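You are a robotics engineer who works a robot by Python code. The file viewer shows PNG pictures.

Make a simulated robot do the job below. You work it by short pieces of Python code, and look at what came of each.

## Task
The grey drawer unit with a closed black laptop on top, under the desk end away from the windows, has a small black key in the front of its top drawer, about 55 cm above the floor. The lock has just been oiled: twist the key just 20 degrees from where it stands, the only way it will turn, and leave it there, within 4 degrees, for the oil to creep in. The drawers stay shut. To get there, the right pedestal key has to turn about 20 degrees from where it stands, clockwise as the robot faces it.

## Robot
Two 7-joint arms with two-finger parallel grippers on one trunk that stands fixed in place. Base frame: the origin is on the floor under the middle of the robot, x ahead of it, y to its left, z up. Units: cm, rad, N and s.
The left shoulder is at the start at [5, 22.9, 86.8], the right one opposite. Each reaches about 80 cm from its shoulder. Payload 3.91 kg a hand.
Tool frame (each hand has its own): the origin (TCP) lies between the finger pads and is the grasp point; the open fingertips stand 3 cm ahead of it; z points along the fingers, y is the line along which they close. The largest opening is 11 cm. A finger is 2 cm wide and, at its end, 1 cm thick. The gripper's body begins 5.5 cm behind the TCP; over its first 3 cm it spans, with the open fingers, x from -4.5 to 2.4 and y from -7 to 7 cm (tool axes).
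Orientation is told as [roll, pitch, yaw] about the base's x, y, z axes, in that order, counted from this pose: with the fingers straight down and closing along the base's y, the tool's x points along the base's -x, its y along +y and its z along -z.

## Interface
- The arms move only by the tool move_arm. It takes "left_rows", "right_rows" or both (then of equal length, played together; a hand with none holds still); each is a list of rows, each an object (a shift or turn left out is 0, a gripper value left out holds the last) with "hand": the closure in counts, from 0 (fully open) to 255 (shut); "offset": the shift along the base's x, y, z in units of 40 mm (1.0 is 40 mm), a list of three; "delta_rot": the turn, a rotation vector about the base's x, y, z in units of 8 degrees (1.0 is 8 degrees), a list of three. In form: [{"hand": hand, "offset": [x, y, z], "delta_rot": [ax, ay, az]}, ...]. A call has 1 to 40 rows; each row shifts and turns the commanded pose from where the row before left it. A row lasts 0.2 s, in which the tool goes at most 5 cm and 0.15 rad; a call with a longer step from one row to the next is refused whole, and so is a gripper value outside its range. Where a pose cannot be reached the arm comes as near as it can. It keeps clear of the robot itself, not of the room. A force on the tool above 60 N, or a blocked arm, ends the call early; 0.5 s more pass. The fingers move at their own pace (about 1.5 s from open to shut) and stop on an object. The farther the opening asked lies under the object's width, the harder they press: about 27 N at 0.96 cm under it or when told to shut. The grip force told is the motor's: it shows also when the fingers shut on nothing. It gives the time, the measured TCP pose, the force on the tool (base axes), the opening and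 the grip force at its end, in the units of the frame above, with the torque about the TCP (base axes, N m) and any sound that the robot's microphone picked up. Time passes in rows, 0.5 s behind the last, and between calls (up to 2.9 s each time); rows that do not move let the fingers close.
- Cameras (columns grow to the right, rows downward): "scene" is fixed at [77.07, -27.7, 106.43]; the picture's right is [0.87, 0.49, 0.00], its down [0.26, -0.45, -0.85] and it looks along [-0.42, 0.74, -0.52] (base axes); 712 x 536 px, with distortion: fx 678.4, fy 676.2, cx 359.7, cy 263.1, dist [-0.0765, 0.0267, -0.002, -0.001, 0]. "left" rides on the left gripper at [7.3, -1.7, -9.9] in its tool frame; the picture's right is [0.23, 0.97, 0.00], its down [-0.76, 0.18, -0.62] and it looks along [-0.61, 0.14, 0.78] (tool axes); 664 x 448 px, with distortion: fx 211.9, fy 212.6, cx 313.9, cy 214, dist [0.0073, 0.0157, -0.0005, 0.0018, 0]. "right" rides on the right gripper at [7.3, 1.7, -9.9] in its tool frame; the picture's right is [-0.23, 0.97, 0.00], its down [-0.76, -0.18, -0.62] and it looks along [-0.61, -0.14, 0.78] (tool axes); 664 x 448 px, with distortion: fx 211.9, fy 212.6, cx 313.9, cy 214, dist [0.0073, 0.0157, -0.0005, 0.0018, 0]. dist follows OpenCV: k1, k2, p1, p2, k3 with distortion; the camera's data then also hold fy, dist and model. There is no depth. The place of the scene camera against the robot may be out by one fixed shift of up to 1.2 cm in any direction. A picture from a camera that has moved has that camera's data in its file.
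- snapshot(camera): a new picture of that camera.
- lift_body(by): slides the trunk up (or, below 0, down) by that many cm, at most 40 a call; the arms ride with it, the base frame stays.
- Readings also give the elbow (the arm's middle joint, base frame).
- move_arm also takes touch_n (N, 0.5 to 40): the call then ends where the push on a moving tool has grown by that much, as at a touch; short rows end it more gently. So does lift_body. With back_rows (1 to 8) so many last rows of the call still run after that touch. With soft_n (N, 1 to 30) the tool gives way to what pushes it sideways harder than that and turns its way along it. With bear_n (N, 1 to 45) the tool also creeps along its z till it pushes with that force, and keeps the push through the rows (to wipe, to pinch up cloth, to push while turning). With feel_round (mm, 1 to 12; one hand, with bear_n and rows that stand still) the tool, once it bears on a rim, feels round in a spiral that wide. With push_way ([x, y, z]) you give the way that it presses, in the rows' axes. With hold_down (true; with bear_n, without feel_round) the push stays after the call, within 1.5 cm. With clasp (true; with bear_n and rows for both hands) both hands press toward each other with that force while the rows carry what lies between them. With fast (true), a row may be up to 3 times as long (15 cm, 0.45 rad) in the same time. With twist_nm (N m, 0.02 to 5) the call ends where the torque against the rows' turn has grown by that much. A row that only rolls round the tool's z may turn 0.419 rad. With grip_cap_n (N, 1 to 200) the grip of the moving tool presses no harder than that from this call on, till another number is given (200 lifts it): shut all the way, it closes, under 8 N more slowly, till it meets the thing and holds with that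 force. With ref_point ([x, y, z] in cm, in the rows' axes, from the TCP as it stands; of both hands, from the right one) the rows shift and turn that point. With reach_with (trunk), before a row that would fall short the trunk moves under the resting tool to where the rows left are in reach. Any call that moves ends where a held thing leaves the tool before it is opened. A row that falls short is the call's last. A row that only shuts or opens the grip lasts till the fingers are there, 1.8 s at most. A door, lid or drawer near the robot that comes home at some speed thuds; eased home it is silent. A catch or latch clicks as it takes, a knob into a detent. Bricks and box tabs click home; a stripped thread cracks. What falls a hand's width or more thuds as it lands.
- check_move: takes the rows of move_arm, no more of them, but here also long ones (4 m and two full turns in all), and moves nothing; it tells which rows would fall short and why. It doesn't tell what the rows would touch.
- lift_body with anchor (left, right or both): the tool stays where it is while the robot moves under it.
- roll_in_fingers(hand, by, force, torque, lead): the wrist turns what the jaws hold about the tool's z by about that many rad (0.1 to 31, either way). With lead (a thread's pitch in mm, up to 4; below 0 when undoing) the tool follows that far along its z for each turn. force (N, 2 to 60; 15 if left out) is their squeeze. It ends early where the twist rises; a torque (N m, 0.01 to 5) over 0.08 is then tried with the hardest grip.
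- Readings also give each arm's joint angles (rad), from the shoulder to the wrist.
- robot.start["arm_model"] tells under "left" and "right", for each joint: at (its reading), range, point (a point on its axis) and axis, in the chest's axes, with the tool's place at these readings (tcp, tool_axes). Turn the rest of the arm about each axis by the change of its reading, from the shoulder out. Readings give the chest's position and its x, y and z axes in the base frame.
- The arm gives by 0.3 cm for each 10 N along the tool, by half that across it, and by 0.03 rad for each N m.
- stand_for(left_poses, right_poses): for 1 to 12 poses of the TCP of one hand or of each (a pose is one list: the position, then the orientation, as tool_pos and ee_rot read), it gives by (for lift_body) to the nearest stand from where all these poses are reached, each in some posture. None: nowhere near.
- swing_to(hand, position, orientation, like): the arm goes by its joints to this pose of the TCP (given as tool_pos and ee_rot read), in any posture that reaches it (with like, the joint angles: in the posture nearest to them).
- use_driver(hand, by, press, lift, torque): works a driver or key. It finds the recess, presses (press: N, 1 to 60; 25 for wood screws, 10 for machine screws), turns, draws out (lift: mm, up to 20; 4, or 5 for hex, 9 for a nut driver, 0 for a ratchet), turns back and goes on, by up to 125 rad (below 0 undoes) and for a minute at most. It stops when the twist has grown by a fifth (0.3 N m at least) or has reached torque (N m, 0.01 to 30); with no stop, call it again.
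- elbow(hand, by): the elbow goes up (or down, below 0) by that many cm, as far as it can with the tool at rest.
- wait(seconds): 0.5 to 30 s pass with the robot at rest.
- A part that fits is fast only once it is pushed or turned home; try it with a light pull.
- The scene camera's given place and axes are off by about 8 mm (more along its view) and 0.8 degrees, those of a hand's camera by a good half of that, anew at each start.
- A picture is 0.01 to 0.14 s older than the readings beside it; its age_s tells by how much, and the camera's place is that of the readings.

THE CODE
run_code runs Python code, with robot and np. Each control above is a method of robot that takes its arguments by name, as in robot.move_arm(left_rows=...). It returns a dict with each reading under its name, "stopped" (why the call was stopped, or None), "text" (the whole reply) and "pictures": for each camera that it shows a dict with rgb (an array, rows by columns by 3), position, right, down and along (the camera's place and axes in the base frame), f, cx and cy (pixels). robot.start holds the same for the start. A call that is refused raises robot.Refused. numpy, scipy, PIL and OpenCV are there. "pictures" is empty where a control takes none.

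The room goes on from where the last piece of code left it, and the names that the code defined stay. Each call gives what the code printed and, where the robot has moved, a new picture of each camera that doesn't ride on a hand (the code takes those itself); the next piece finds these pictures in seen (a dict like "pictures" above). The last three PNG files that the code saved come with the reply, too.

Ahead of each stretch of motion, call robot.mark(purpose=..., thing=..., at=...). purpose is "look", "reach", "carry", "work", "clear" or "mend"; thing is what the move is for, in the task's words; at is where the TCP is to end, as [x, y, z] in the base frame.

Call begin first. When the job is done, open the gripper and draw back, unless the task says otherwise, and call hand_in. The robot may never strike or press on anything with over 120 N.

Request:
begin()

```text
The code runs in /workdir/runs/start0.
t: 0.0
left_tool_pos: [28.46, 30.28, 75.27]
left_ee_rot: [0.0, 0.0, 0.001]
left_force: [1.0, 0.2, 1.1]
left_torque: [0.01, -0.02, -0.03]
left_grip_width: 10.97
left_gripper_force: 0.2
left_joint angles: [-0.145, 1.868, 0.349, 2.402, -1.229, 1.485, -2.253]
left_elbow: [8.19, 52.29, 96.16]
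right_tool_pos: [41.16, 6.24, 73.36]
right_ee_rot: [0.0, -0.001, 0.001]
right_force: [0.0, -0.8, 0.5]
right_torque: [0.0, 0.01, -0.01]
right_grip_width: 10.98
right_gripper_force: 0.1
right_joint angles: [1.62, 0.077, -1.457, 1.534, -1.525, 1.689, -1.677]
right_elbow: [36.05, -23.2, 88.62]
trunk travel left (down, up): [-8.8, 41.5]
chest position: [-0.1, -0.04, 86.71]
chest axes: [[1.0, 0.0, 0.0], [0.0, 1.0, 0.0], [0.0, 0.0, 1.0]]
at 0 s; pictures: scene
```

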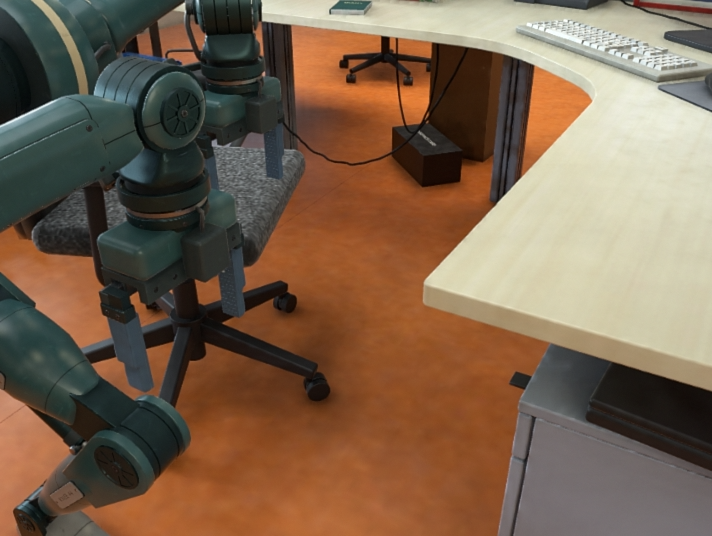

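```python
from PIL import Image
import json
s=robot.start
print({k:(v if k not in('pictures','text') else None) for k,v in s.items()})
P={}
for c in ['scene','left','right']:
    r=robot.snapshot(camera=c)
    p=r['pictures'][c]; P[c]=p
    print(c,{k:v for k,v in p.items() if k!='rgb'})
    Image.fromarray(p['rgb']).save(f'{c}0.png')
im=Image.fromarray(P['scene']['rgb']).crop((470,330,600,440)).resize((1040,880),Image.BICUBIC); im.save('crop.png')
```

```text
{'stopped': None, 'text': None, 't': 0.0, 'left_tool_pos': [28.46, 30.28, 75.27], 'left_ee_rot': [0.0, 0.0, 0.001], 'left_force': [1.0, 0.2, 1.1], 'left_torque': [0.01, -0.02, -0.03], 'left_grip_width': 10.97, 'left_gripper_force': 0.2, 'left_joint angles': [-0.145, 1.868, 0.349, 2.402, -1.229, 1.485, -2.253], 'left_elbow': [8.19, 52.29, 96.16], 'right_tool_pos': [41.16, 6.24, 73.36], 'right_ee_rot': [0.0, -0.001, 0.001], 'right_force': [0.0, -0.8, 0.5], 'right_torque': [0.0, 0.01, -0.01], 'right_grip_width': 10.98, 'right_gripper_force': 0.1, 'right_joint angles': [1.62, 0.077, -1.457, 1.534, -1.525, 1.689, -1.677], 'right_elbow': [36.05, -23.2, 88.62], 'trunk travel left (down, up)': [-8.8, 41.5], 'chest position': [-0.1, -0.04, 86.71], 'chest axes': [[1.0, 0.0, 0.0], [0.0, 1.0, 0.0], [0.0, 0.0, 1.0]], 'pictures': None, 'arm_model': {'left': {'at': [-0.14416, 1.86698, 0.34959, 2.40122, -1.22836, 1.4851, -2.2527], 'range': [[-1.15192, 2.96706], [-0.40143, 2.56563], [-2.56563, 2.56563], [0.03491, 2.51327], [-2.86234, 2.86234], [-2.00713, 2.00713], [-3.00197, 3.00197]], 'point': [[5.0, 16.46, 0.0], [5.0, 22.9, 0.0], [5.39, 31.8, 2.69], [8.25, 52.35, 9.33], [15.78, 46.07, 9.18], [28.59, 30.29, 7.43], [28.59, 30.29, 1.93]], 'axis': [[0.0, -1.0, 0.0], [0.9896, 0.0, -0.1437], [-0.0419, -0.9565, -0.2889], [0.2098, 0.2742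, -0.9385], [-0.628, 0.7735, 0.0856], [0.7763, 0.6303, 0.0], [0.0, 0.0, 1.0]], 'slides': [False, False, False, False, False, False, False], 'tcp': [28.59, 30.29, -11.57], 'tool_axes': [[-1.0, 0.0, 0.0], [0.0, 1.0, 0.0], [0.0, 0.0, -1.0]]}, 'right': {'at': [1.62001, 0.07645, -1.45665, 1.53502, -1.52542, 1.68983, -1.67761], 'range': [[-1.15192, 2.96706], [-0.40143, 2.56563], [-2.56563, 2.56563], [0.03491, 2.51327], [-2.86234, 2.86234], [-2.00713, 2.00713], [-3.00197, 3.00197]], 'point': [[5.0, -16.46, 0.0], [5.0, -22.9, 0.0], [14.26, -23.61, 0.46], [36.01, -23.29, 1.76], [39.01, -14.03, 2.99], [41.17, 6.11, 5.42], [41.17, 6.11, -0.08]], 'axis': [[0.0, -1.0, 0.0], [0.0493, 0.0, -0.9988], [0.9959, -0.0763, 0.0491], [-0.0576, -0.1136, 0.9919], [0.1057, 0.9872, 0.1192], [-0.9943, 0.1065, 0.0001], [0.0, 0.0005, -1.0]], 'slides': [False, False, False, False, False, False, False], 'tcp': [41.17, 6.12, -13.58], 'tool_axes': [[-1.0, -0.0001, 0.0], [-0.0001, 1.0, 0.0005], [0.0, 0.0005, -1.0]]}}}
scene {'position': array([ 77.07, -27.7 , 106.43]), 'right': array([0.8705, 0.4922, 0.    ]), 'down': array([ 0.2554, -0.4517, -0.8548]), 'along': array([-0.4207,  0.7441, -0.5189]), 'f': 678.4, 'cx': 359.7, 'cy': 263.1, 'fy': 676.2, 'dist': array([-0.0765,  0.0267, -0.002 , -0.001 ,  0.    ]), 'model': 'radial', 'age_s': 0.039}
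left {'position': array([21.28, 28.61, 85.07]), 'right': array([-2.270e-01,  9.738e-01, -7.000e-04]), 'down': array([0.7626, 0.1782, 0.6218]), 'along': array([ 0.6057,  0.1408, -0.7831]), 'f': 211.9, 'cx': 313.9, 'cy': 214.0, 'fy': 212.6, 'dist': array([ 0.0073,  0.0157, -0.0005,  0.0018,  0.    ]), 'model': 'radial', 'age_s': 0.02}
right {'position': array([33.9 ,  7.76, 83.1 ]), 'right': array([0.2263, 0.9741, 0.0019]), 'down': array([ 0.7613, -0.178 ,  0.6235]), 'along': array([ 0.6077, -0.1396, -0.7819]), 'f': 211.9, 'cx': 313.9, 'cy': 214.0, 'fy': 212.6, 'dist': array([ 0.0073,  0.0157, -0.0005,  0.0018,  0.    ]), 'model': 'radial', 'age_s': 0.034}
at 0 s; pictures: left0.png, right0.png, crop.png
```

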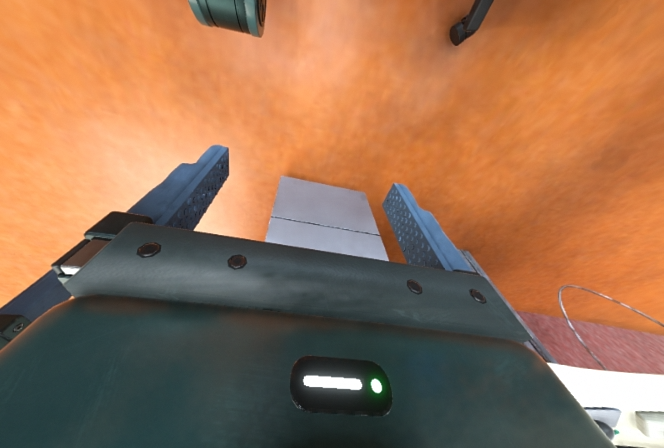

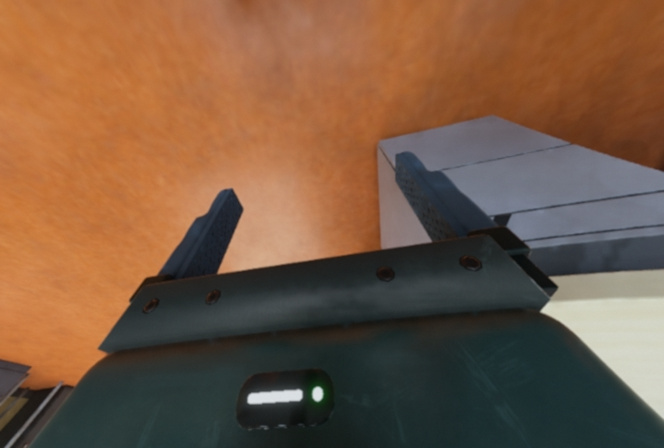

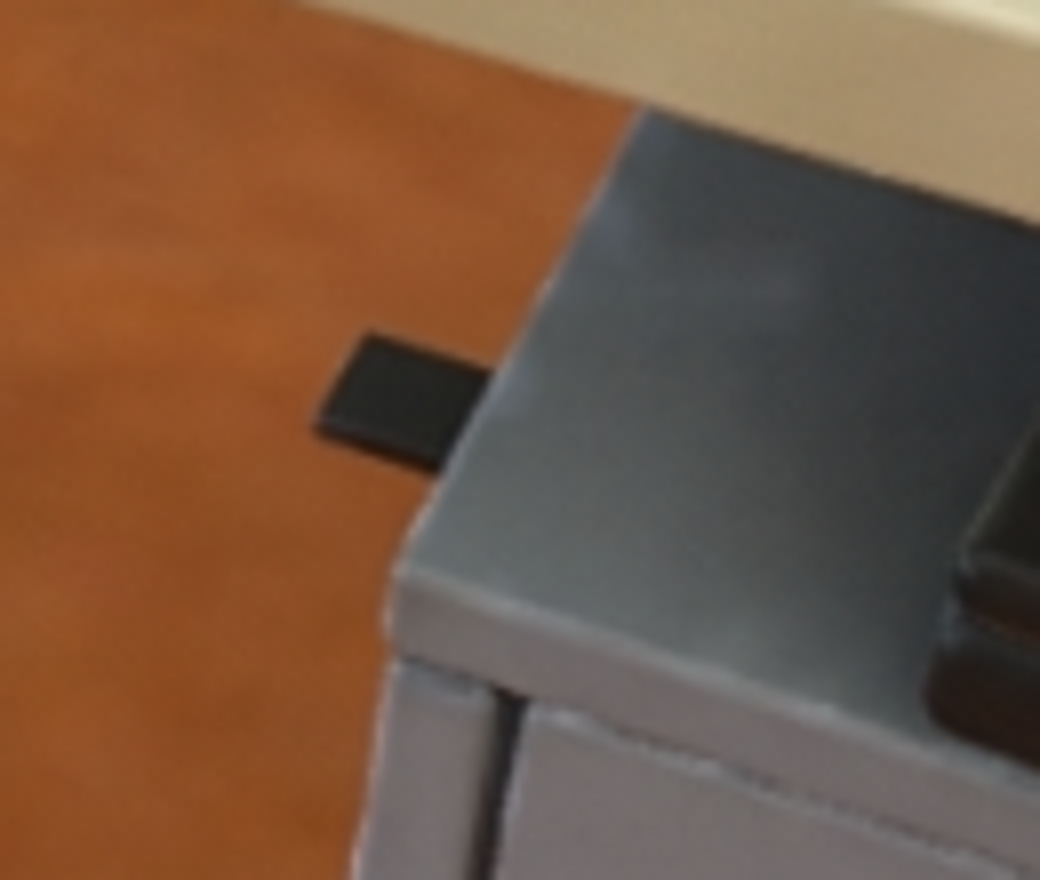

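```python
import cv2
from scipy.spatial.transform import Rotation as Rot
def ray(p,u,v):
    K=np.array([[p['f'],0,p['cx']],[0,p['fy'],p['cy']],[0,0,1.]])
    x,y=cv2.undistortPoints(np.array([[[u,v]]],float),K,np.array(p['dist']))[0,0]
    d=x*np.array(p['right'])+y*np.array(p['down'])+np.array(p['along'])
    return np.array(p['position']),d/np.linalg.norm(d)
def proj(p,X):
    X=np.atleast_2d(X)-np.array(p['position'])
    C=np.stack([X@p['right'],X@p['down'],X@p['along']],1)
    K=np.array([[p['f'],0,p['cx']],[0,p['fy'],p['cy']],[0,0,1.]])
    return cv2.projectPoints(C.astype(float),np.zeros(3),np.zeros(3),K,np.array(p['dist']))[0][:,0]
def atz(p,u,v,z):
    o,d=ray(p,u,v); return o+d*(z-o[2])/d[2]
def tri(rs):
    A=np.zeros((3,3));b=np.zeros(3)
    for o,d in rs:
        M=np.eye(3)-np.outer(d,d);A+=M;b+=M@o
    X=np.linalg.solve(A,b)
    return X,[np.linalg.norm(np.cross(X-o,d)) for o,d in rs]
def crop(p,box,k,name,g=1):
    a=p['rgb']
    if g!=1: a=(255*(a/255.)**g).astype(np.uint8)
    Image.fromarray(a).crop(box).resize(((box[2]-box[0])*k,(box[3]-box[1])*k),Image.BICUBIC).save(name)
np.set_printoptions(precision=3,suppress=True)
S=P['scene'];R0=P['right']
print(tri([ray(S,520,380),ray(R0,502,219)]))
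for n,(u,v) in dict(k1=(370,333),k2=(315,427),k3=(495,372),k4=(440,470),top1=(645,105),top2=(398,570),top3=(920,735)).items():
    print(n,atz(S,470+u/8-.5,330+v/8-.5,55),atz(S,470+u/8-.5,330+v/8-.5,58))
for u,v in [(424,283),(590,98),(711,368),(500,200)]:
    print('desk',atz(S,u,v,72),atz(S,u,v,74))
for u,v in [(378,141),(492,115)]:
    print('floor',atz(R0,u,v,0),atz(R0,u,v,3))
crop(R0,(440,160,664,320),5,'crop.png',.7)
crop(S,(400,250,712,536),3,'crop2.png',.8)
```

```text
(array([63.997, 33.341, 54.788]), [np.float64(0.35275253419382924), np.float64(0.3527525341938402)])
k1 [63.139 33.824 55.   ] [63.952 30.235 58.   ]
k2 [63.115 31.461 55.   ] [63.929 28.01  58.   ]
k3 [65.007 33.866 55.   ] [65.711 30.275 58.   ]
k4 [64.968 31.441 55.   ] [65.674 27.991 58.   ]
top1 [65.135 41.087 55.   ] [65.831 37.075 58.   ]
top2 [65.103 29.172 55.   ] [65.801 25.854 58.   ]
top3 [72.273 29.437 55.   ] [72.553 26.104 58.   ]
desk [56.152 21.499 72.   ] [57.367 18.641 74.   ]
desk [56.455 86.928 72.   ] [57.652 80.27  74.   ]
desk [81.353 21.338 72.   ] [81.104 18.489 74.   ]
desk [56.375 42.005 72.   ] [57.577 37.956 74.   ]
floor [68.611 25.684  0.   ] [67.358 25.037  3.   ]
floor [68.799 65.624  0.   ] [67.539 63.535  3.   ]
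at 0 s; pictures: crop.png, crop2.png
```

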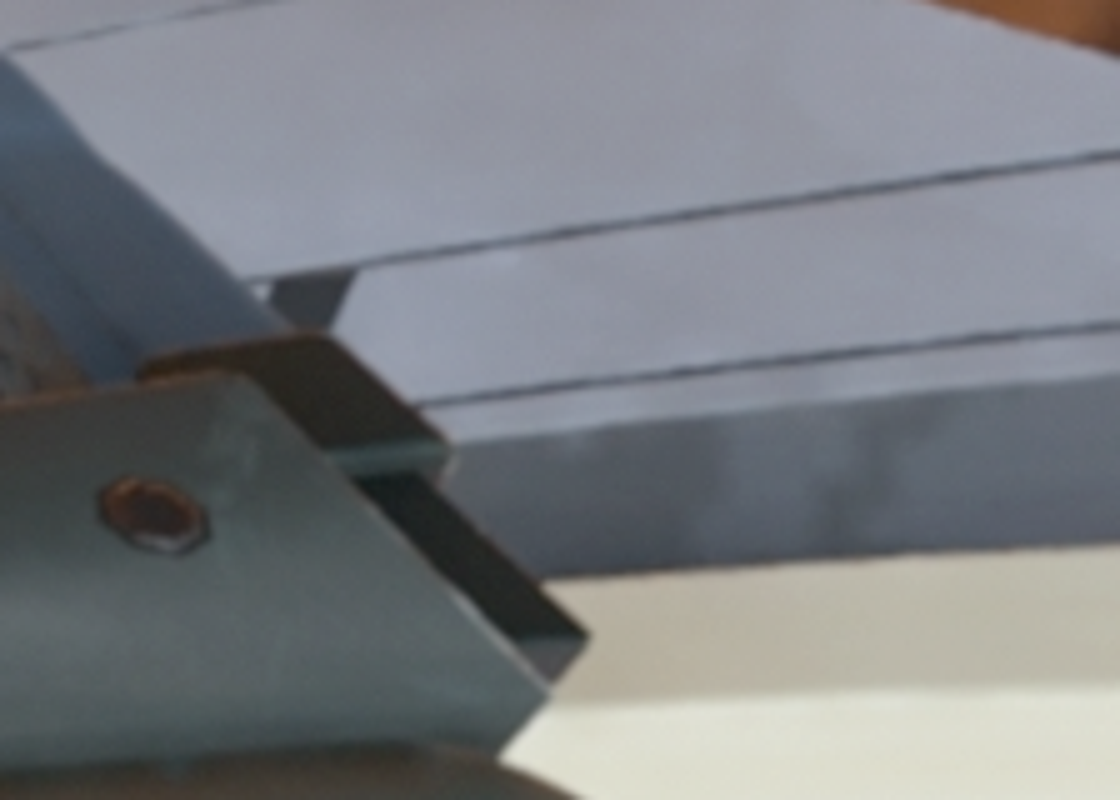

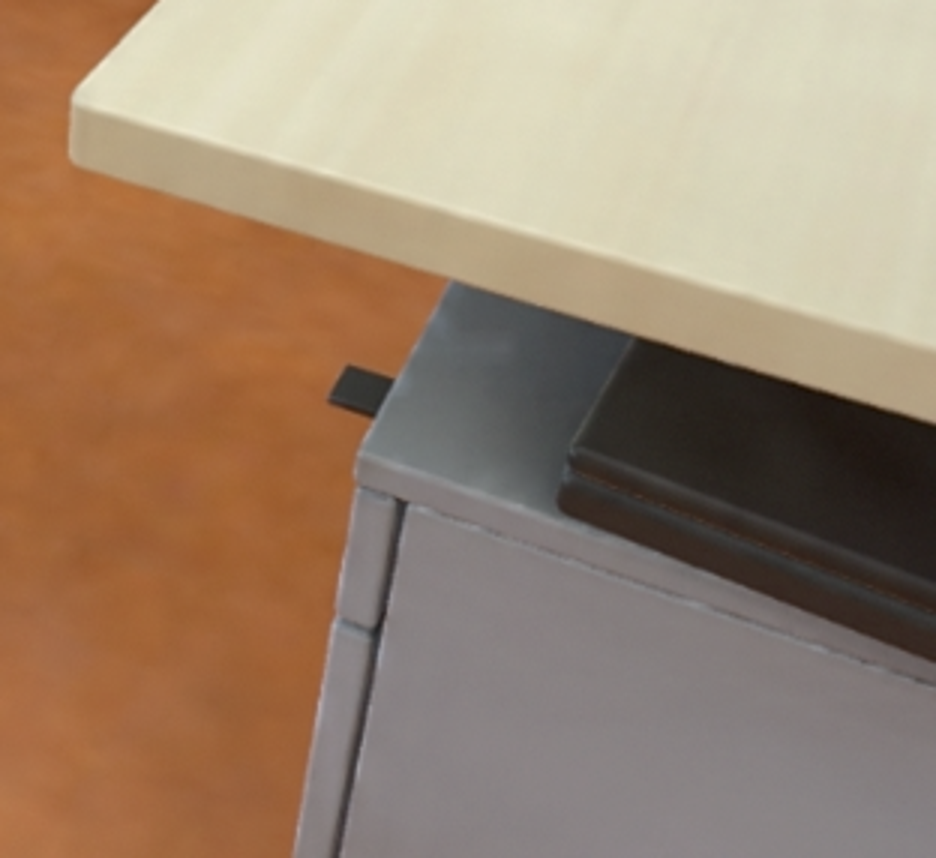

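```python
for n,(u,v,z) in dict(caster=(317,398,0),c2=(286,311,0),hub=(188,325,12),seat1=(303,158,47),seat2=(250,255,47),seat3=(35,235,47),seat4=(215,147,47),arm=(95,185,60)).items():
    print(n,atz(S,u,v,z))
B=np.diag([-1.,1,-1])
def Rof(rpy): return Rot.from_euler('xyz',rpy).as_matrix()@B
def rpy(R): return Rot.from_matrix(R@B).as_euler('xyz')
RA=np.array([[0,1,0],[0,0,1],[1,0,0]],float).T
RB=np.array([[0,-1,0],[0,0,-1],[1,0,0]],float).T
def rows_path(ps,Rs,hands=None):
    rows=[]
    for i in range(1,len(ps)):
        r={'offset':list((np.array(ps[i])-ps[i-1])/4),'delta_rot':list(np.degrees(Rot.from_matrix(Rs[i]@Rs[i-1].T).as_rotvec())/8)}
        if hands is not None: r['hand']=int(round(hands[i]))
        rows.append(r)
    return rows
def line(p0,R0_,p1,R1,n,h0=None,h1=None,ease=True):
    t=np.linspace(0,1,n+1)
    if ease: t=.5*t+.5*(3*t**2-2*t**3)
    rv=Rot.from_matrix(R1@R0_.T).as_rotvec()
    ps=[np.array(p0)*(1-a)+np.array(p1)*a for a in t]
    Rs=[Rot.from_rotvec(rv*a).as_matrix()@R0_ for a in t]
    return rows_path(ps,Rs,None if h0 is None else h0+(h1-h0)*t)
p0=np.array(s['left_tool_pos']);Rs0=Rof(s['left_ee_rot'])
for n,R in (('A',RA),('B',RB)):
    R2=Rot.from_rotvec([np.radians(25),0,0]).as_matrix()@R
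    rows=line(p0,Rs0,[52,32.7,55],R,20)+line([52,32.7,55],R,[62.3,32.7,55],R,5)+line([62.3,32.7,55],R,[62.3,32.7,55],R2,4)
    print(n,rpy(R),robot.check_move(left_rows=rows)['text'])
```

```text
caster [11.611 68.292  0.   ]
c2 [-14.246  93.228   0.   ]
hub [-20.662  63.502  12.   ]
seat1 [-5.061 91.381 47.   ]
seat2 [11.094 50.551 47.   ]
seat3 [-28.005  36.715  47.   ]
seat4 [-27.07   86.892  47.   ]
arm [-10.801  39.016  60.   ]
A [ 1.571  0.    -1.571] left hand would fall short: row 12, 13, 14, 15, 16, 17, 18, 19, 20, 28, 29 (row 12: joint 2, 5 at its end (1 is at the shoulder); short by 1.4 cm and 0.087 rad; another posture of the arm reaches the last pose; with reach_with the robot looks for a place from which the rows are in reach)
B [-1.571  0.     1.571] every row is in reach
at 0 s; pictures: scene
```

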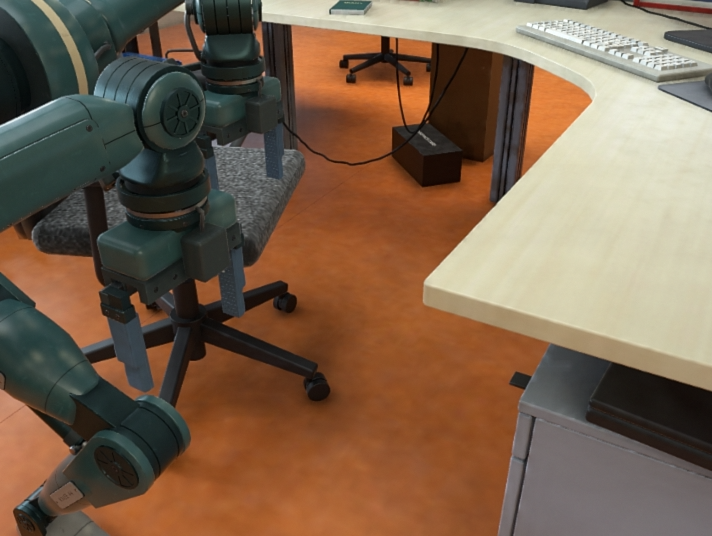

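```python
robot.mark(purpose='reach',thing='small black key in the top drawer',at=[53,32.7,55])
r=robot.move_arm(left_rows=line(p0,Rs0,[53,32.7,55],RB,20,0,170))
print(r['text'])
L1=robot.snapshot(camera='left')['pictures']['left']
Image.fromarray(L1['rgb']).resize((1328,896),Image.BICUBIC).save('l1.png')
print(proj(L1,[[63.1,33.8,55],[63.1,31.5,55],[66,32.7,55]]))
```

```text
t: 3.4
left_tool_pos: [39.57, 31.53, 65.91]
left_ee_rot: [-0.679, -0.341, 0.682]
left_force: [0.6, 0.8, -0.2]
left_torque: [-0.02, 0.02, 0.03]
left_grip_width: 6.93
left_gripper_force: 0.0
left_joint angles: [-0.312, 1.023, 0.325, 2.306, -1.988, 1.136, -2.089]
left_elbow: [2.06, 49.64, 71.49]
right_tool_pos: [41.18, 6.16, 73.32]
right_ee_rot: [0.0, -0.001, 0.001]
right_force: [-0.3, -0.3, 0.8]
right_torque: [-0.01, 0.02, 0.0]
right_grip_width: 10.98
right_gripper_force: 0.1
right_joint angles: [1.621, 0.075, -1.456, 1.534, -1.525, 1.691, -1.677]
right_elbow: [36.0, -23.26, 88.59]
left joints allow a turn about the tool's z of: [1.047, -4.363]
the left forearm leant on something, up to 38 N
trunk travel left (down, up): [-8.8, 41.5]
chest position: [-0.1, -0.04, 86.73]
chest axes: [[1.0, 0.0, 0.0], [0.0, 1.0, 0.0], [0.0, 0.0, 1.0]]
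hardest press of base, trunk or arm so far: 31 N
stops so far: 1
stopped in row 11 (left hand): the arm was blocked (forearm on something outside); the commanded pose is now the measured one
[[297.237 202.142]
 [289.509 191.842]
 [287.48  200.225]]
at 3 s; hardest press of base, trunk or arm so far: 31 N; pictures: scene, l1.png
```

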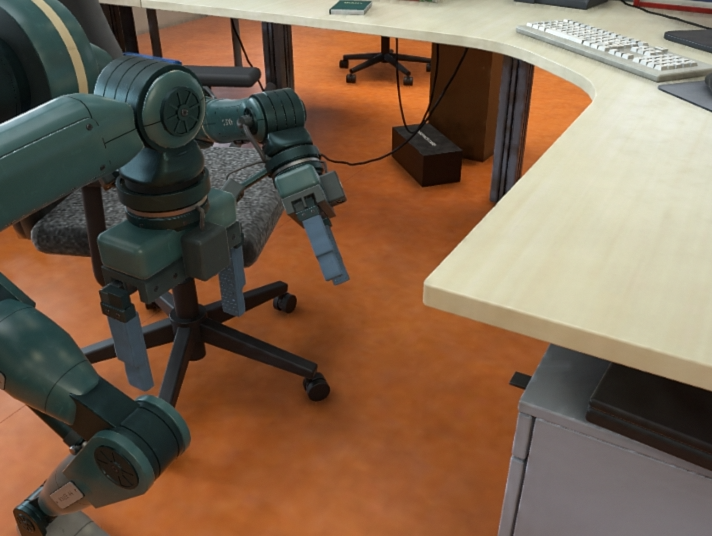

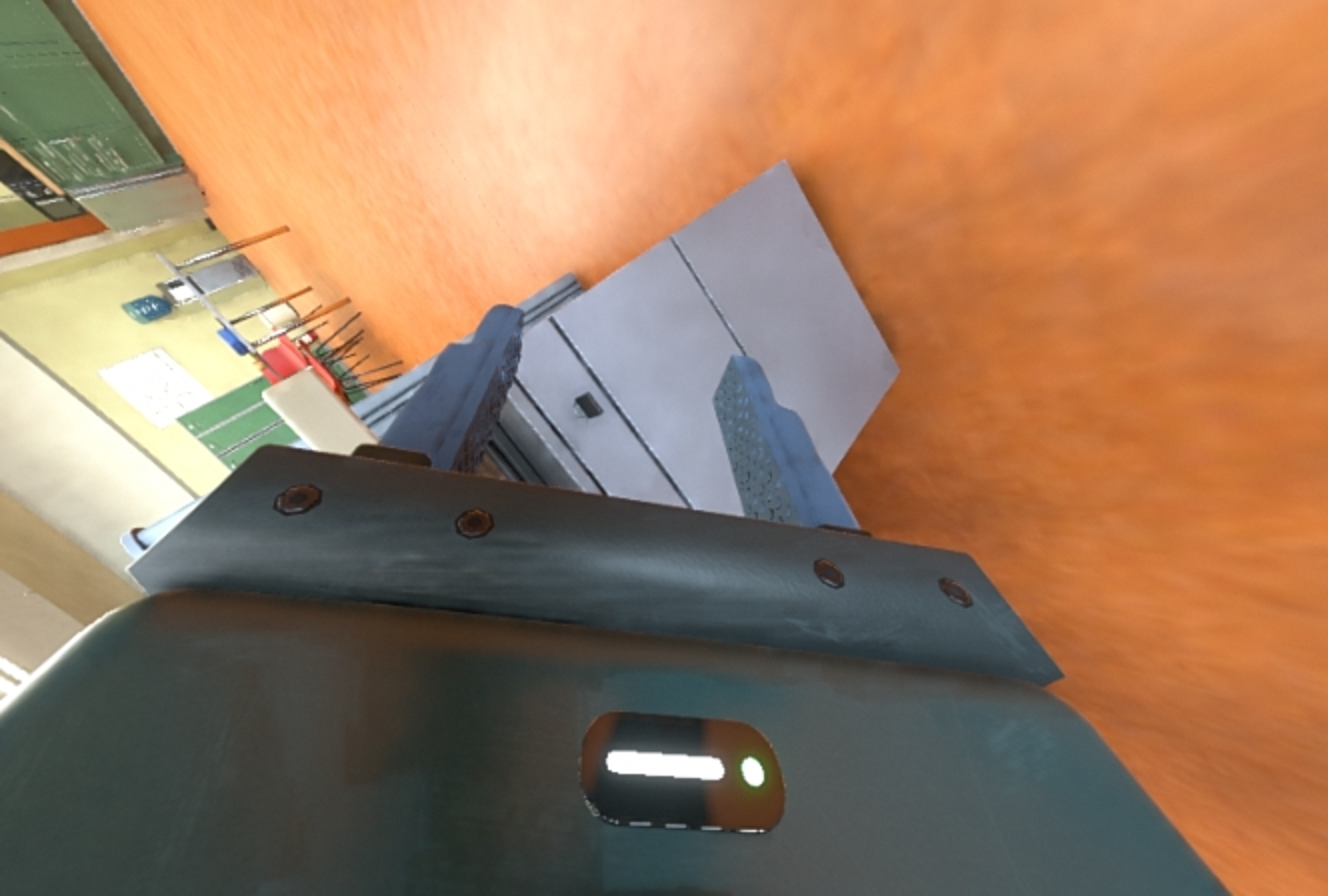

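```python
S1=robot.snapshot(camera='scene')['pictures']['scene']
a=np.concatenate([S['rgb'][:430,:350],S1['rgb'][:430,:350]],1)
Image.fromarray((255*(a/255.)**.65).astype(np.uint8)).resize((1400,860),Image.BICUBIC).save('cmp.png')
d=np.abs(S['rgb'].astype(int)-S1['rgb']).sum(2)
Image.fromarray(np.clip(d*3,0,255).astype(np.uint8)).resize((1424,1072)).save('diff.png')
for z in (62,65,68,70):
    print(z,'far armrest',atz(S1,258,72,z),atz(S1,190,68,z),'post top',atz(S1,92,185,z))
for z in (40,44,47): print(z,'post bottom',atz(S1,102,280,z))
print(tri([ray(S,470+343/8-.5,330+380/8-.5),ray(L1,297.5,202)]))
crop(L1,(260,170,330,235),14,'crop.png')
```

```text
62 far armrest [-23.46  100.803  62.   ] [-40.408  95.811  62.   ] post top [-7.441 35.908 62.   ]
65 far armrest [-16.672  92.126  65.   ] [-32.476  87.472  65.   ] post top [-1.735 31.613 65.   ]
68 far armrest [-9.884 83.45  68.   ] [-24.543  79.132  68.   ] post top [ 3.972 27.318 68.   ]
70 far armrest [-5.359 77.665 70.   ] [-19.255  73.572  70.   ] post top [ 7.776 24.455 70.   ]
40 post bottom [-14.832  39.102  40.   ]
44 post bottom [-9.298 35.08  44.   ]
47 post bottom [-5.148 32.063 47.   ]
(array([63.063, 33.58 , 54.655]), [np.float64(0.36468621896834935), np.float64(0.3646862189683519)])
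at 3 s; hardest press of base, trunk or arm so far: 31 N; pictures: cmp.png, diff.png, crop.png
```

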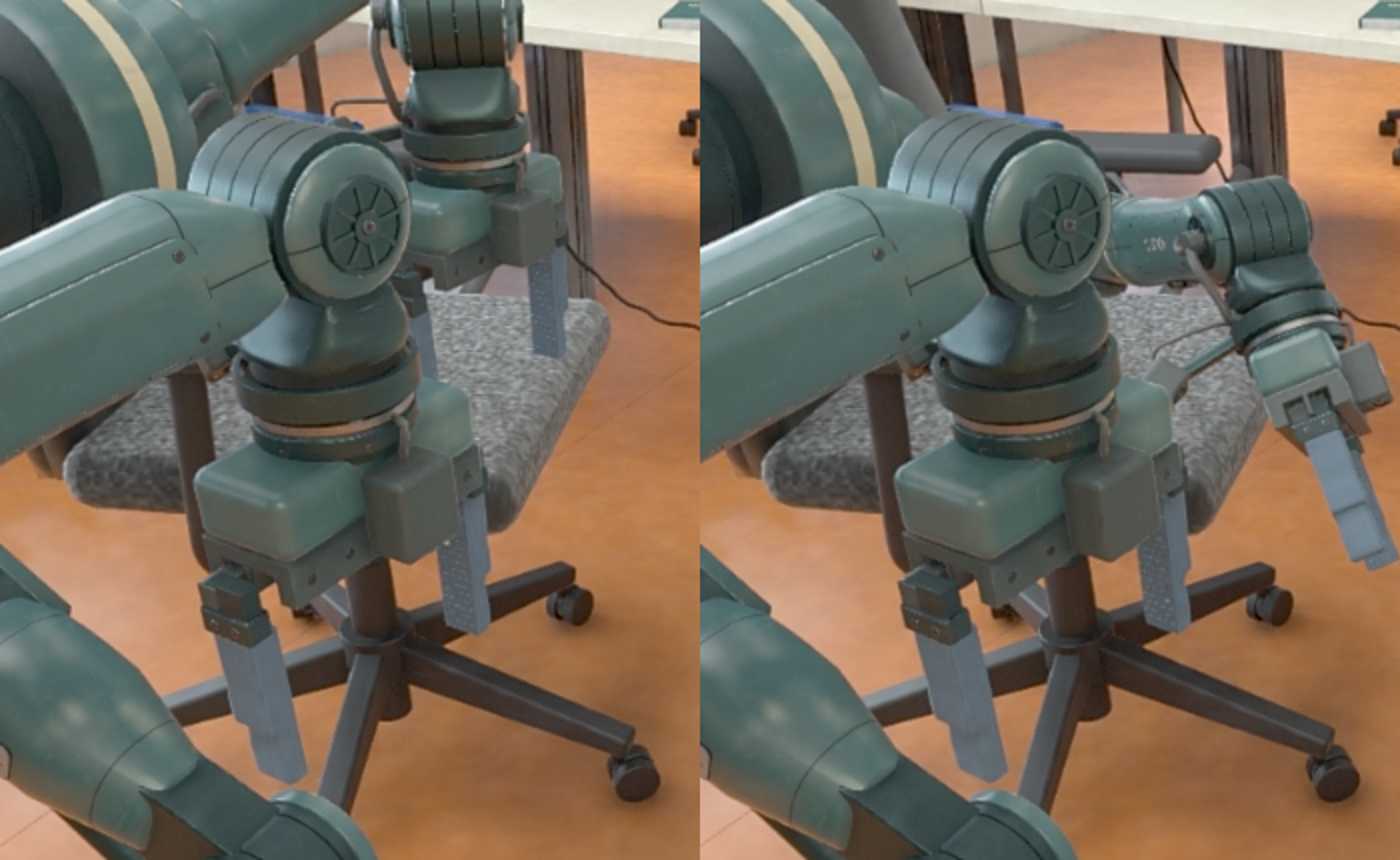

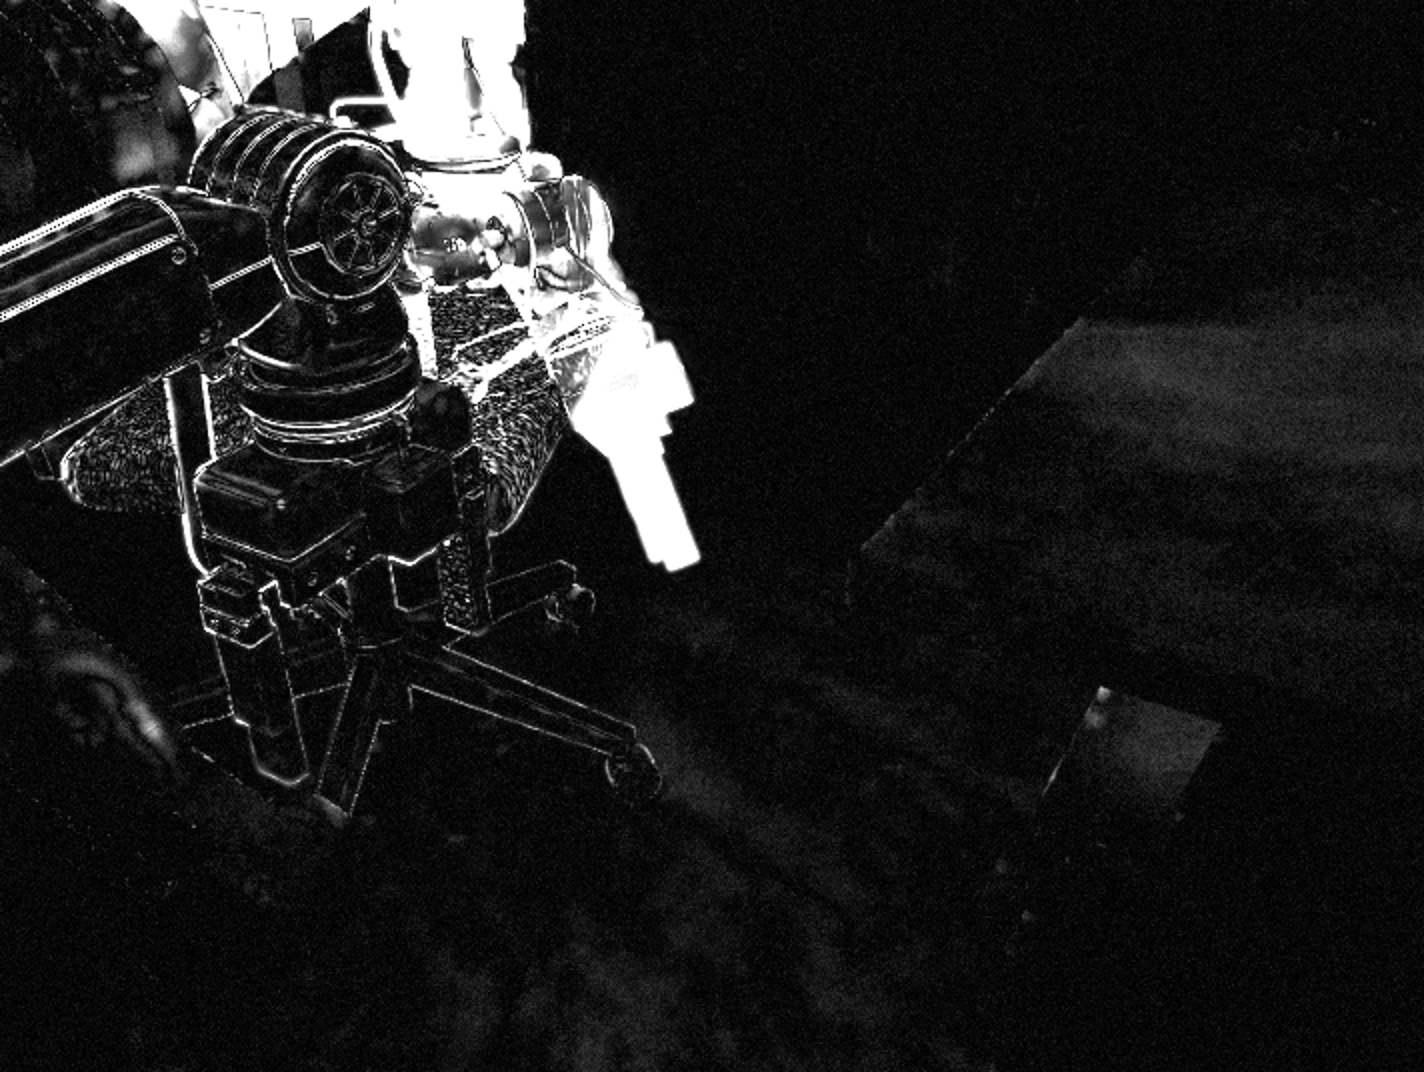

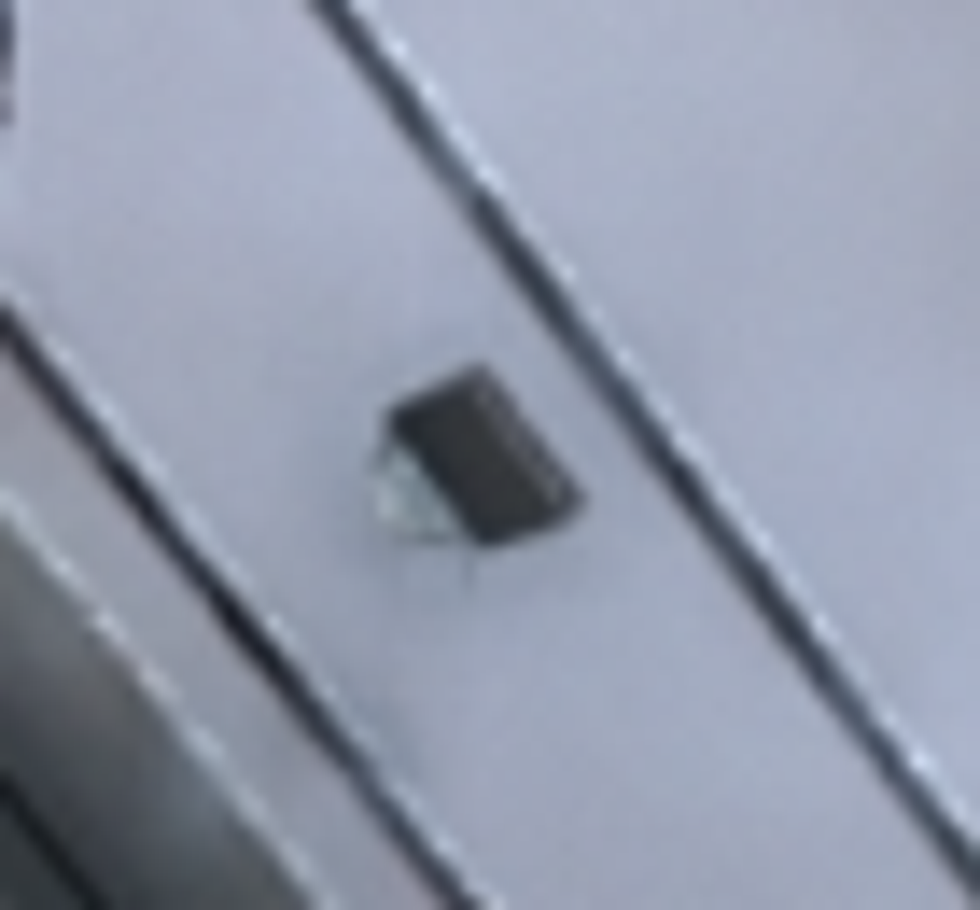

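```python
M=s['arm_model']['left']; chest=np.array(r['chest position'])
def fk(q):
    R=np.eye(3);t=np.zeros(3);pts=[];axs=[]
    for i in range(7):
        p=np.array(M['point'][i]);a=np.array(M['axis'][i]);a=a/np.linalg.norm(a)
        pts.append(R@p+t+chest);axs.append(R@a)
        Ri=Rot.from_rotvec(a*(q[i]-M['at'][i])).as_matrix()
        t=t+R@(p-Ri@p);R=R@Ri
    return R@np.array(M['tcp'])+t+chest,R@np.array(M['tool_axes']).T,np.array(pts),np.array(axs)
def ik(q,p,R,ez=None):
    q=np.array(q,float)
    for _ in range(40):
        x,Rx,pts,axs=fk(q)
        e=np.r_[(p-x)/100,Rot.from_matrix(R@Rx.T).as_rotvec()]
        J=np.vstack([np.cross(axs,x-pts).T/100,axs.T])
        if ez is not None:
            je=np.cross(axs,pts[3]-pts)[:,2]/100; je[3:]=0
            J=np.vstack([J,je]);e=np.r_[e,(ez-pts[3][2])/100]
        q+=.5*np.linalg.pinv(J)@e
    return q
def sim(q,rows,show=2):
    p,R,_,_=fk(q)
    for i,w in enumerate(rows):
        p=p+4*np.array(w['offset']);R=Rot.from_rotvec(np.radians(8*np.array(w['delta_rot']))).as_matrix()@R
        q=ik(q,p,R)
        if i%show==show-1 or i==len(rows)-1: print(i+1,p,'q',q,'elbow',fk(q)[2][3])
    return q
sim(s['left_joint angles'],line(p0,Rs0,[53,32.7,55],RB,20))
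q1=np.array(r['left_joint angles']);p1=np.array(r['left_tool_pos']);R1=Rof(r['left_ee_rot'])
print(fk(q1)[0],fk(q1)[2])
for dz in (8,14):
    q=ik(q1,p1,R1,71.5+dz);print('up',dz,q,fk(q)[2][3])
    sim(q,line(p1,R1,[55,32.7,55],RB,12)+line([55,32.7,55],RB,[62,32.7,55],RB,4))
```

```text
2 [30.034 30.412 73.829] q [-0.113  1.749  0.294  2.396 -1.332  1.453 -2.204] elbow [ 7.485 53.263 92.552]
4 [32.194 30.625 72.046] q [-0.073  1.511  0.254  2.387 -1.51   1.482 -2.145] elbow [ 6.729 53.834 85.248]
6 [34.795 30.882 69.897] q [-0.164  1.26   0.33   2.372 -1.713  1.461 -2.123] elbow [ 5.316 52.573 77.683]
8 [37.691 31.167 67.505] q [-0.249  1.07   0.347  2.341 -1.897  1.31  -2.113] elbow [ 3.2   50.379 72.422]
10 [40.734 31.467 64.992] q [-0.286  0.884  0.306  2.284 -2.07   1.105 -2.104] elbow [ 1.309 47.209 67.779]
12 [43.776 31.767 62.478] q [-0.281  0.69   0.245  2.192 -2.214  0.883 -2.108] elbow [ 0.212 42.964 63.519]
14 [46.672 32.053 60.086] q [-0.249  0.507  0.195  2.067 -2.298  0.653 -2.135] elbow [ 0.17  38.259 60.171]
16 [49.273 32.309 57.938] q [-0.201  0.372  0.153  1.922 -2.305  0.42  -2.179] elbow [ 1.083 34.415 58.15 ]
18 [51.433 32.522 56.154] q [-0.148  0.312  0.095  1.776 -2.251  0.188 -2.215] elbow [ 2.519 32.553 57.314]
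20 [53.004 32.677 54.857] q [-0.097  0.31   0.017  1.654 -2.199 -0.013 -2.205] elbow [ 4.026 32.358 57.168]
[39.517 31.499 65.877] [[ 4.9   16.42  86.73 ]
 [ 4.9   22.86  86.73 ]
 [ 3.412 30.805 82.119]
 [ 1.911 49.654 71.301]
 [11.044 46.835 73.49 ]
 [28.145 37.669 79.791]
 [31.437 35.883 75.763]]
up 8 [-0.581  1.301  0.433  2.304 -1.939  0.858 -1.951] [ 2.32 52.96 79.5 ]
2 [41.427 31.671 64.597] q [-0.519  1.274  0.29   2.261 -2.073  0.701 -1.839] elbow [ 2.334 52.673 78.391]
4 [44.142 31.877 62.677] q [-0.359  1.116  0.088  2.181 -2.285  0.58  -1.727] elbow [ 2.032 50.783 73.425]
6 [47.285 32.115 60.455] q [-0.252  0.851  0.006  2.058 -2.468  0.47  -1.702] elbow [ 1.735 46.173 66.447]
8 [50.428 32.353 58.233] q [-0.172  0.6   -0.012  1.899 -2.594  0.311 -1.71 ] elbow [ 2.494 40.342 61.166]
10 [53.143 32.559 56.313] q [-0.094  0.411 -0.004  1.729 -2.654  0.135 -1.727] elbow [ 4.227 35.238 58.248]
12 [55.  32.7 55. ] q [-0.03   0.303  0.006  1.594 -2.671 -0.006 -1.738] elbow [ 6.013 32.134 57.105]
14 [58.5 32.7 55. ] q [ 0.09   0.308 -0.036  1.469 -2.668 -0.019 -1.734] elbow [ 9.539 32.181 57.464]
16 [62.  32.7 55. ] q [ 0.214  0.314 -0.089  1.326 -2.662 -0.047 -1.724] elbow [13.117 32.274 58.291]
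up 14 [-1.358  1.461  1.099  2.304 -1.932  0.659 -1.841] [ 3.515 53.868 85.5  ]
2 [41.427 31.671 64.597] q [-1.385  1.497  1.017  2.261 -2.165  0.476 -1.593] elbow [ 4.507 53.9   85.585]
4 [44.142 31.877 62.677] q [-1.417  1.594  0.886  2.181 -2.972  0.312 -0.723] elbow [ 7.321 53.815 85.825]
6 [47.285 32.115 60.455] q [-1.691  1.744  0.996  2.058 -3.838  0.486  0.254] elbow [11.702 53.109 84.816]
8 [50.428 32.353 58.233] q [-1.867  1.914  1.053  1.899 -4.062  0.767  0.621] elbow [16.143 51.47  82.26 ]
10 [53.143 32.559 56.313] q [-1.987  2.07   1.1    1.729 -4.101  0.983  0.812] elbow [19.538 49.222 79.267]
12 [55.  32.7 55. ] q [-2.061  2.18   1.141  1.594 -4.097  1.104  0.923] elbow [21.467 47.244 76.937]
14 [58.5 32.7 55. ] q [-2.04   2.25   1.16   1.469 -4.077  1.035  0.96 ] elbow [23.169 45.833 76.56 ]
16 [62.  32.7 55. ] q [-2.025  2.328  1.175  1.326 -4.068  0.964  1.008] elbow [24.893 44.129 76.107]
at 3 s; hardest press of base, trunk or arm so far: 31 N; pictures: none, as the robot has not moved
```

```python
A0=np.array([3,44,63.5]);A1=np.array([-22,34,63.5])
def segd(a,b,c,d):
    t=np.linspace(0,1,40)[:,None]
    return np.linalg.norm((a+(b-a)*t)[:,None]-(c+(d-c)*t)[None],axis=2).min()
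cands={}
for X in (53,):
  for ez in (70,75,79,82):
    q=ik([.7,.95,-1.2,1.6,-1,-1,-2.2],np.array([X,32.9,54.8]),RB,ez);cands[ez]=q
    print('X',X,'ez',ez,q,fk(q)[2][3])
    for a in (0,.05,.1,.2,.35,.5,.65,.8,1):
        x,R,pts,_=fk(q1+(q-q1)*a)
        print('   ',a,'tcp',x,'tip',x+3*R[:,2],'elbow',pts[3],'clr %.1f'%segd(pts[3],pts[5],A0,A1))
    qq=sim(q,line([X,32.9,54.8],RB,[62.3,32.9,54.8],RB,6),6)
```

```text
X 53 ez 70 [ 0.391  0.991 -1.093  1.649 -1.198 -0.809 -2.434] [12.778 47.819 70.   ]
    0 tcp [39.517 31.499 65.877] tip [41.312 30.525 63.68 ] elbow [ 1.911 49.654 71.301] clr 9.6
    0.05 tcp [40.561 29.918 65.618] tip [42.395 28.719 63.569] elbow [ 2.45  49.558 71.042] clr 9.3
    0.1 tcp [41.557 28.472 65.436] tip [43.43  27.078 63.552] elbow [ 2.993 49.46  70.802] clr 9.1
    0.2 tcp [43.458 26.061 65.196] tip [45.415 24.374 63.672] elbow [ 4.092 49.261 70.383] clr 8.7
    0.35 tcp [46.194 23.821 64.754] tip [48.323 21.949 63.773] elbow [ 5.756 48.958 69.905] clr 8.6
    0.5 tcp [48.806 23.316 63.677] tip [51.171 21.549 63.146] elbow [ 7.423 48.659 69.615] clr 8.9
    0.65 tcp [51.075 24.485 61.658] tip [53.707 23.064 61.422] elbow [ 9.075 48.375 69.512] clr 9.6
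    0.8 tcp [52.632 27.196 58.831] tip [55.496 26.306 58.74 ] elbow [10.695 48.114 69.597] clr 10.6
    1 tcp [53.  32.9 54.8] tip [56.  32.9 54.8] elbow [12.778 47.819 70.   ] clr 12.3
6 [62.3 32.9 54.8] q [ 0.591  0.789 -1.087  1.302 -1.25  -0.621 -2.362] elbow [18.528 43.607 68.055]
X 53 ez 75 [ 0.861  1.031 -1.736  1.649 -1.049 -1.044 -2.295] [18.05  48.441 75.   ]
    0 tcp [39.517 31.499 65.877] tip [41.312 30.525 63.68 ] elbow [ 1.911 49.654 71.301] clr 9.6
    0.05 tcp [40.667 29.1   65.634] tip [42.485 27.839 63.608] elbow [ 2.834 49.557 70.985] clr 9.3
    0.1 tcp [41.703 26.874 65.51 ] tip [43.537 25.366 63.676] elbow [ 3.763 49.458 70.725] clr 9.1
    0.2 tcp [43.546 23.073 65.435] tip [45.409 21.199 64.014] elbow [ 5.625 49.258 70.373] clr 9.0
    0.35 tcp [46.075 19.284 65.094] tip [48.045 17.181 64.259] elbow [ 8.377 48.968 70.262] clr 10.0
    0.5 tcp [48.57  17.983 63.7  ] tip [50.77  15.986 63.283] elbow [11.009 48.717 70.637] clr 11.7
    0.65 tcp [50.881 19.303 61.042] tip [53.396 17.681 60.825] elbow [13.448 48.531 71.472] clr 13.9
    0.8 tcp [52.562 23.388 57.764] tip [55.377 22.361 57.607] elbow [15.631 48.429 72.731] clr 16.3
    1 tcp [53.  32.9 54.8] tip [56.  32.9 54.8] elbow [18.05  48.441 75.   ] clr 19.3
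6 [62.3 32.9 54.8] q [ 0.954  0.834 -1.697  1.302 -1.032 -0.859 -2.2  ] elbow [22.934 44.497 73.633]
X 53 ez 79 [ 1.232  0.936 -2.261  1.649 -0.901 -1.236 -2.152] [22.964 46.919 79.   ]
    0 tcp [39.517 31.499 65.877] tip [41.312 30.525 63.68 ] elbow [ 1.911 49.654 71.301] clr 9.6
    0.05 tcp [40.707 28.342 65.594] tip [42.51  27.019 63.594] elbow [ 3.097 49.455 70.782] clr 9.1
    0.1 tcp [41.718 25.375 65.502] tip [43.512 23.753 63.728] elbow [ 4.312 49.251 70.357] clr 8.7
    0.2 tcp [43.362 20.211 65.593] tip [45.13  18.161 64.3  ] elbow [ 6.8   48.834 69.8  ] clr 8.8
    0.35 tcp [45.435 14.794 65.327] tip [47.243 12.492 64.671] elbow [10.562 48.223 69.713] clr 10.7
    0.5 tcp [47.553 12.477 63.401] tip [49.582 10.288 63.103] elbow [14.18  47.683 70.525] clr 13.7
    0.65 tcp [49.75  13.746 59.733] tip [52.138 11.945 59.498] elbow [17.47  47.266 72.196] clr 17.2
    0.8 tcp [51.709 19.266 55.821] tip [54.465 18.115 55.535] elbow [20.266 47.006 74.657] clr 20.8
    1 tcp [53.  32.9 54.8] tip [56.  32.9 54.8] elbow [22.964 46.919 79.   ] clr 24.6
6 [62.3 32.9 54.8] q [ 1.246  0.752 -2.204  1.302 -0.836 -1.042 -2.035] elbow [27.011 42.865 78.024]
X 53 ez 82 [ 1.439  0.774 -2.621  1.649 -0.744 -1.396 -1.999] [27.321 43.832 82.   ]
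    0 tcp [39.517 31.499 65.877] tip [41.312 30.525 63.68 ] elbow [ 1.911 49.654 71.301] clr 9.6
    0.05 tcp [40.668 27.715 65.492] tip [42.455 26.335 63.517] elbow [ 3.214 49.307 70.524] clr 8.8
    0.1 tcp [41.593 24.114 65.398] tip [43.35  22.391 63.683] elbow [ 4.588 48.945 69.867] clr 8.2
    0.2 tcp [42.941 17.745 65.64 ] tip [44.621 15.544 64.484] elbow [ 7.504 48.194 68.944] clr 8.2
    0.35 tcp [44.379 10.758 65.443] tip [46.041  8.305 64.975] elbow [12.101 47.051 68.624] clr 10.9
    0.5 tcp [45.812  7.248 62.809] tip [47.685  4.912 62.617] elbow [16.655 45.984 69.642] clr 15.1
    0.65 tcp [47.58   8.255 57.764] tip [49.837  6.303 57.453] elbow [20.826 45.083 71.985] clr 19.8
    0.8 tcp [49.895 15.236 52.992] tip [52.577 13.986 52.499] elbow [24.298 44.401 75.567] clr 24.4
    1 tcp [53.  32.9 54.8] tip [56.  32.9 54.8] elbow [27.321 43.832 82.   ] clr 28.4
6 [62.3 32.9 54.8] q [ 1.406  0.623 -2.548  1.302 -0.667 -1.168 -1.884] elbow [30.102 40.042 80.853]
at 3 s; hardest press of base, trunk or arm so far: 31 N; pictures: none, as the robot has not moved
```

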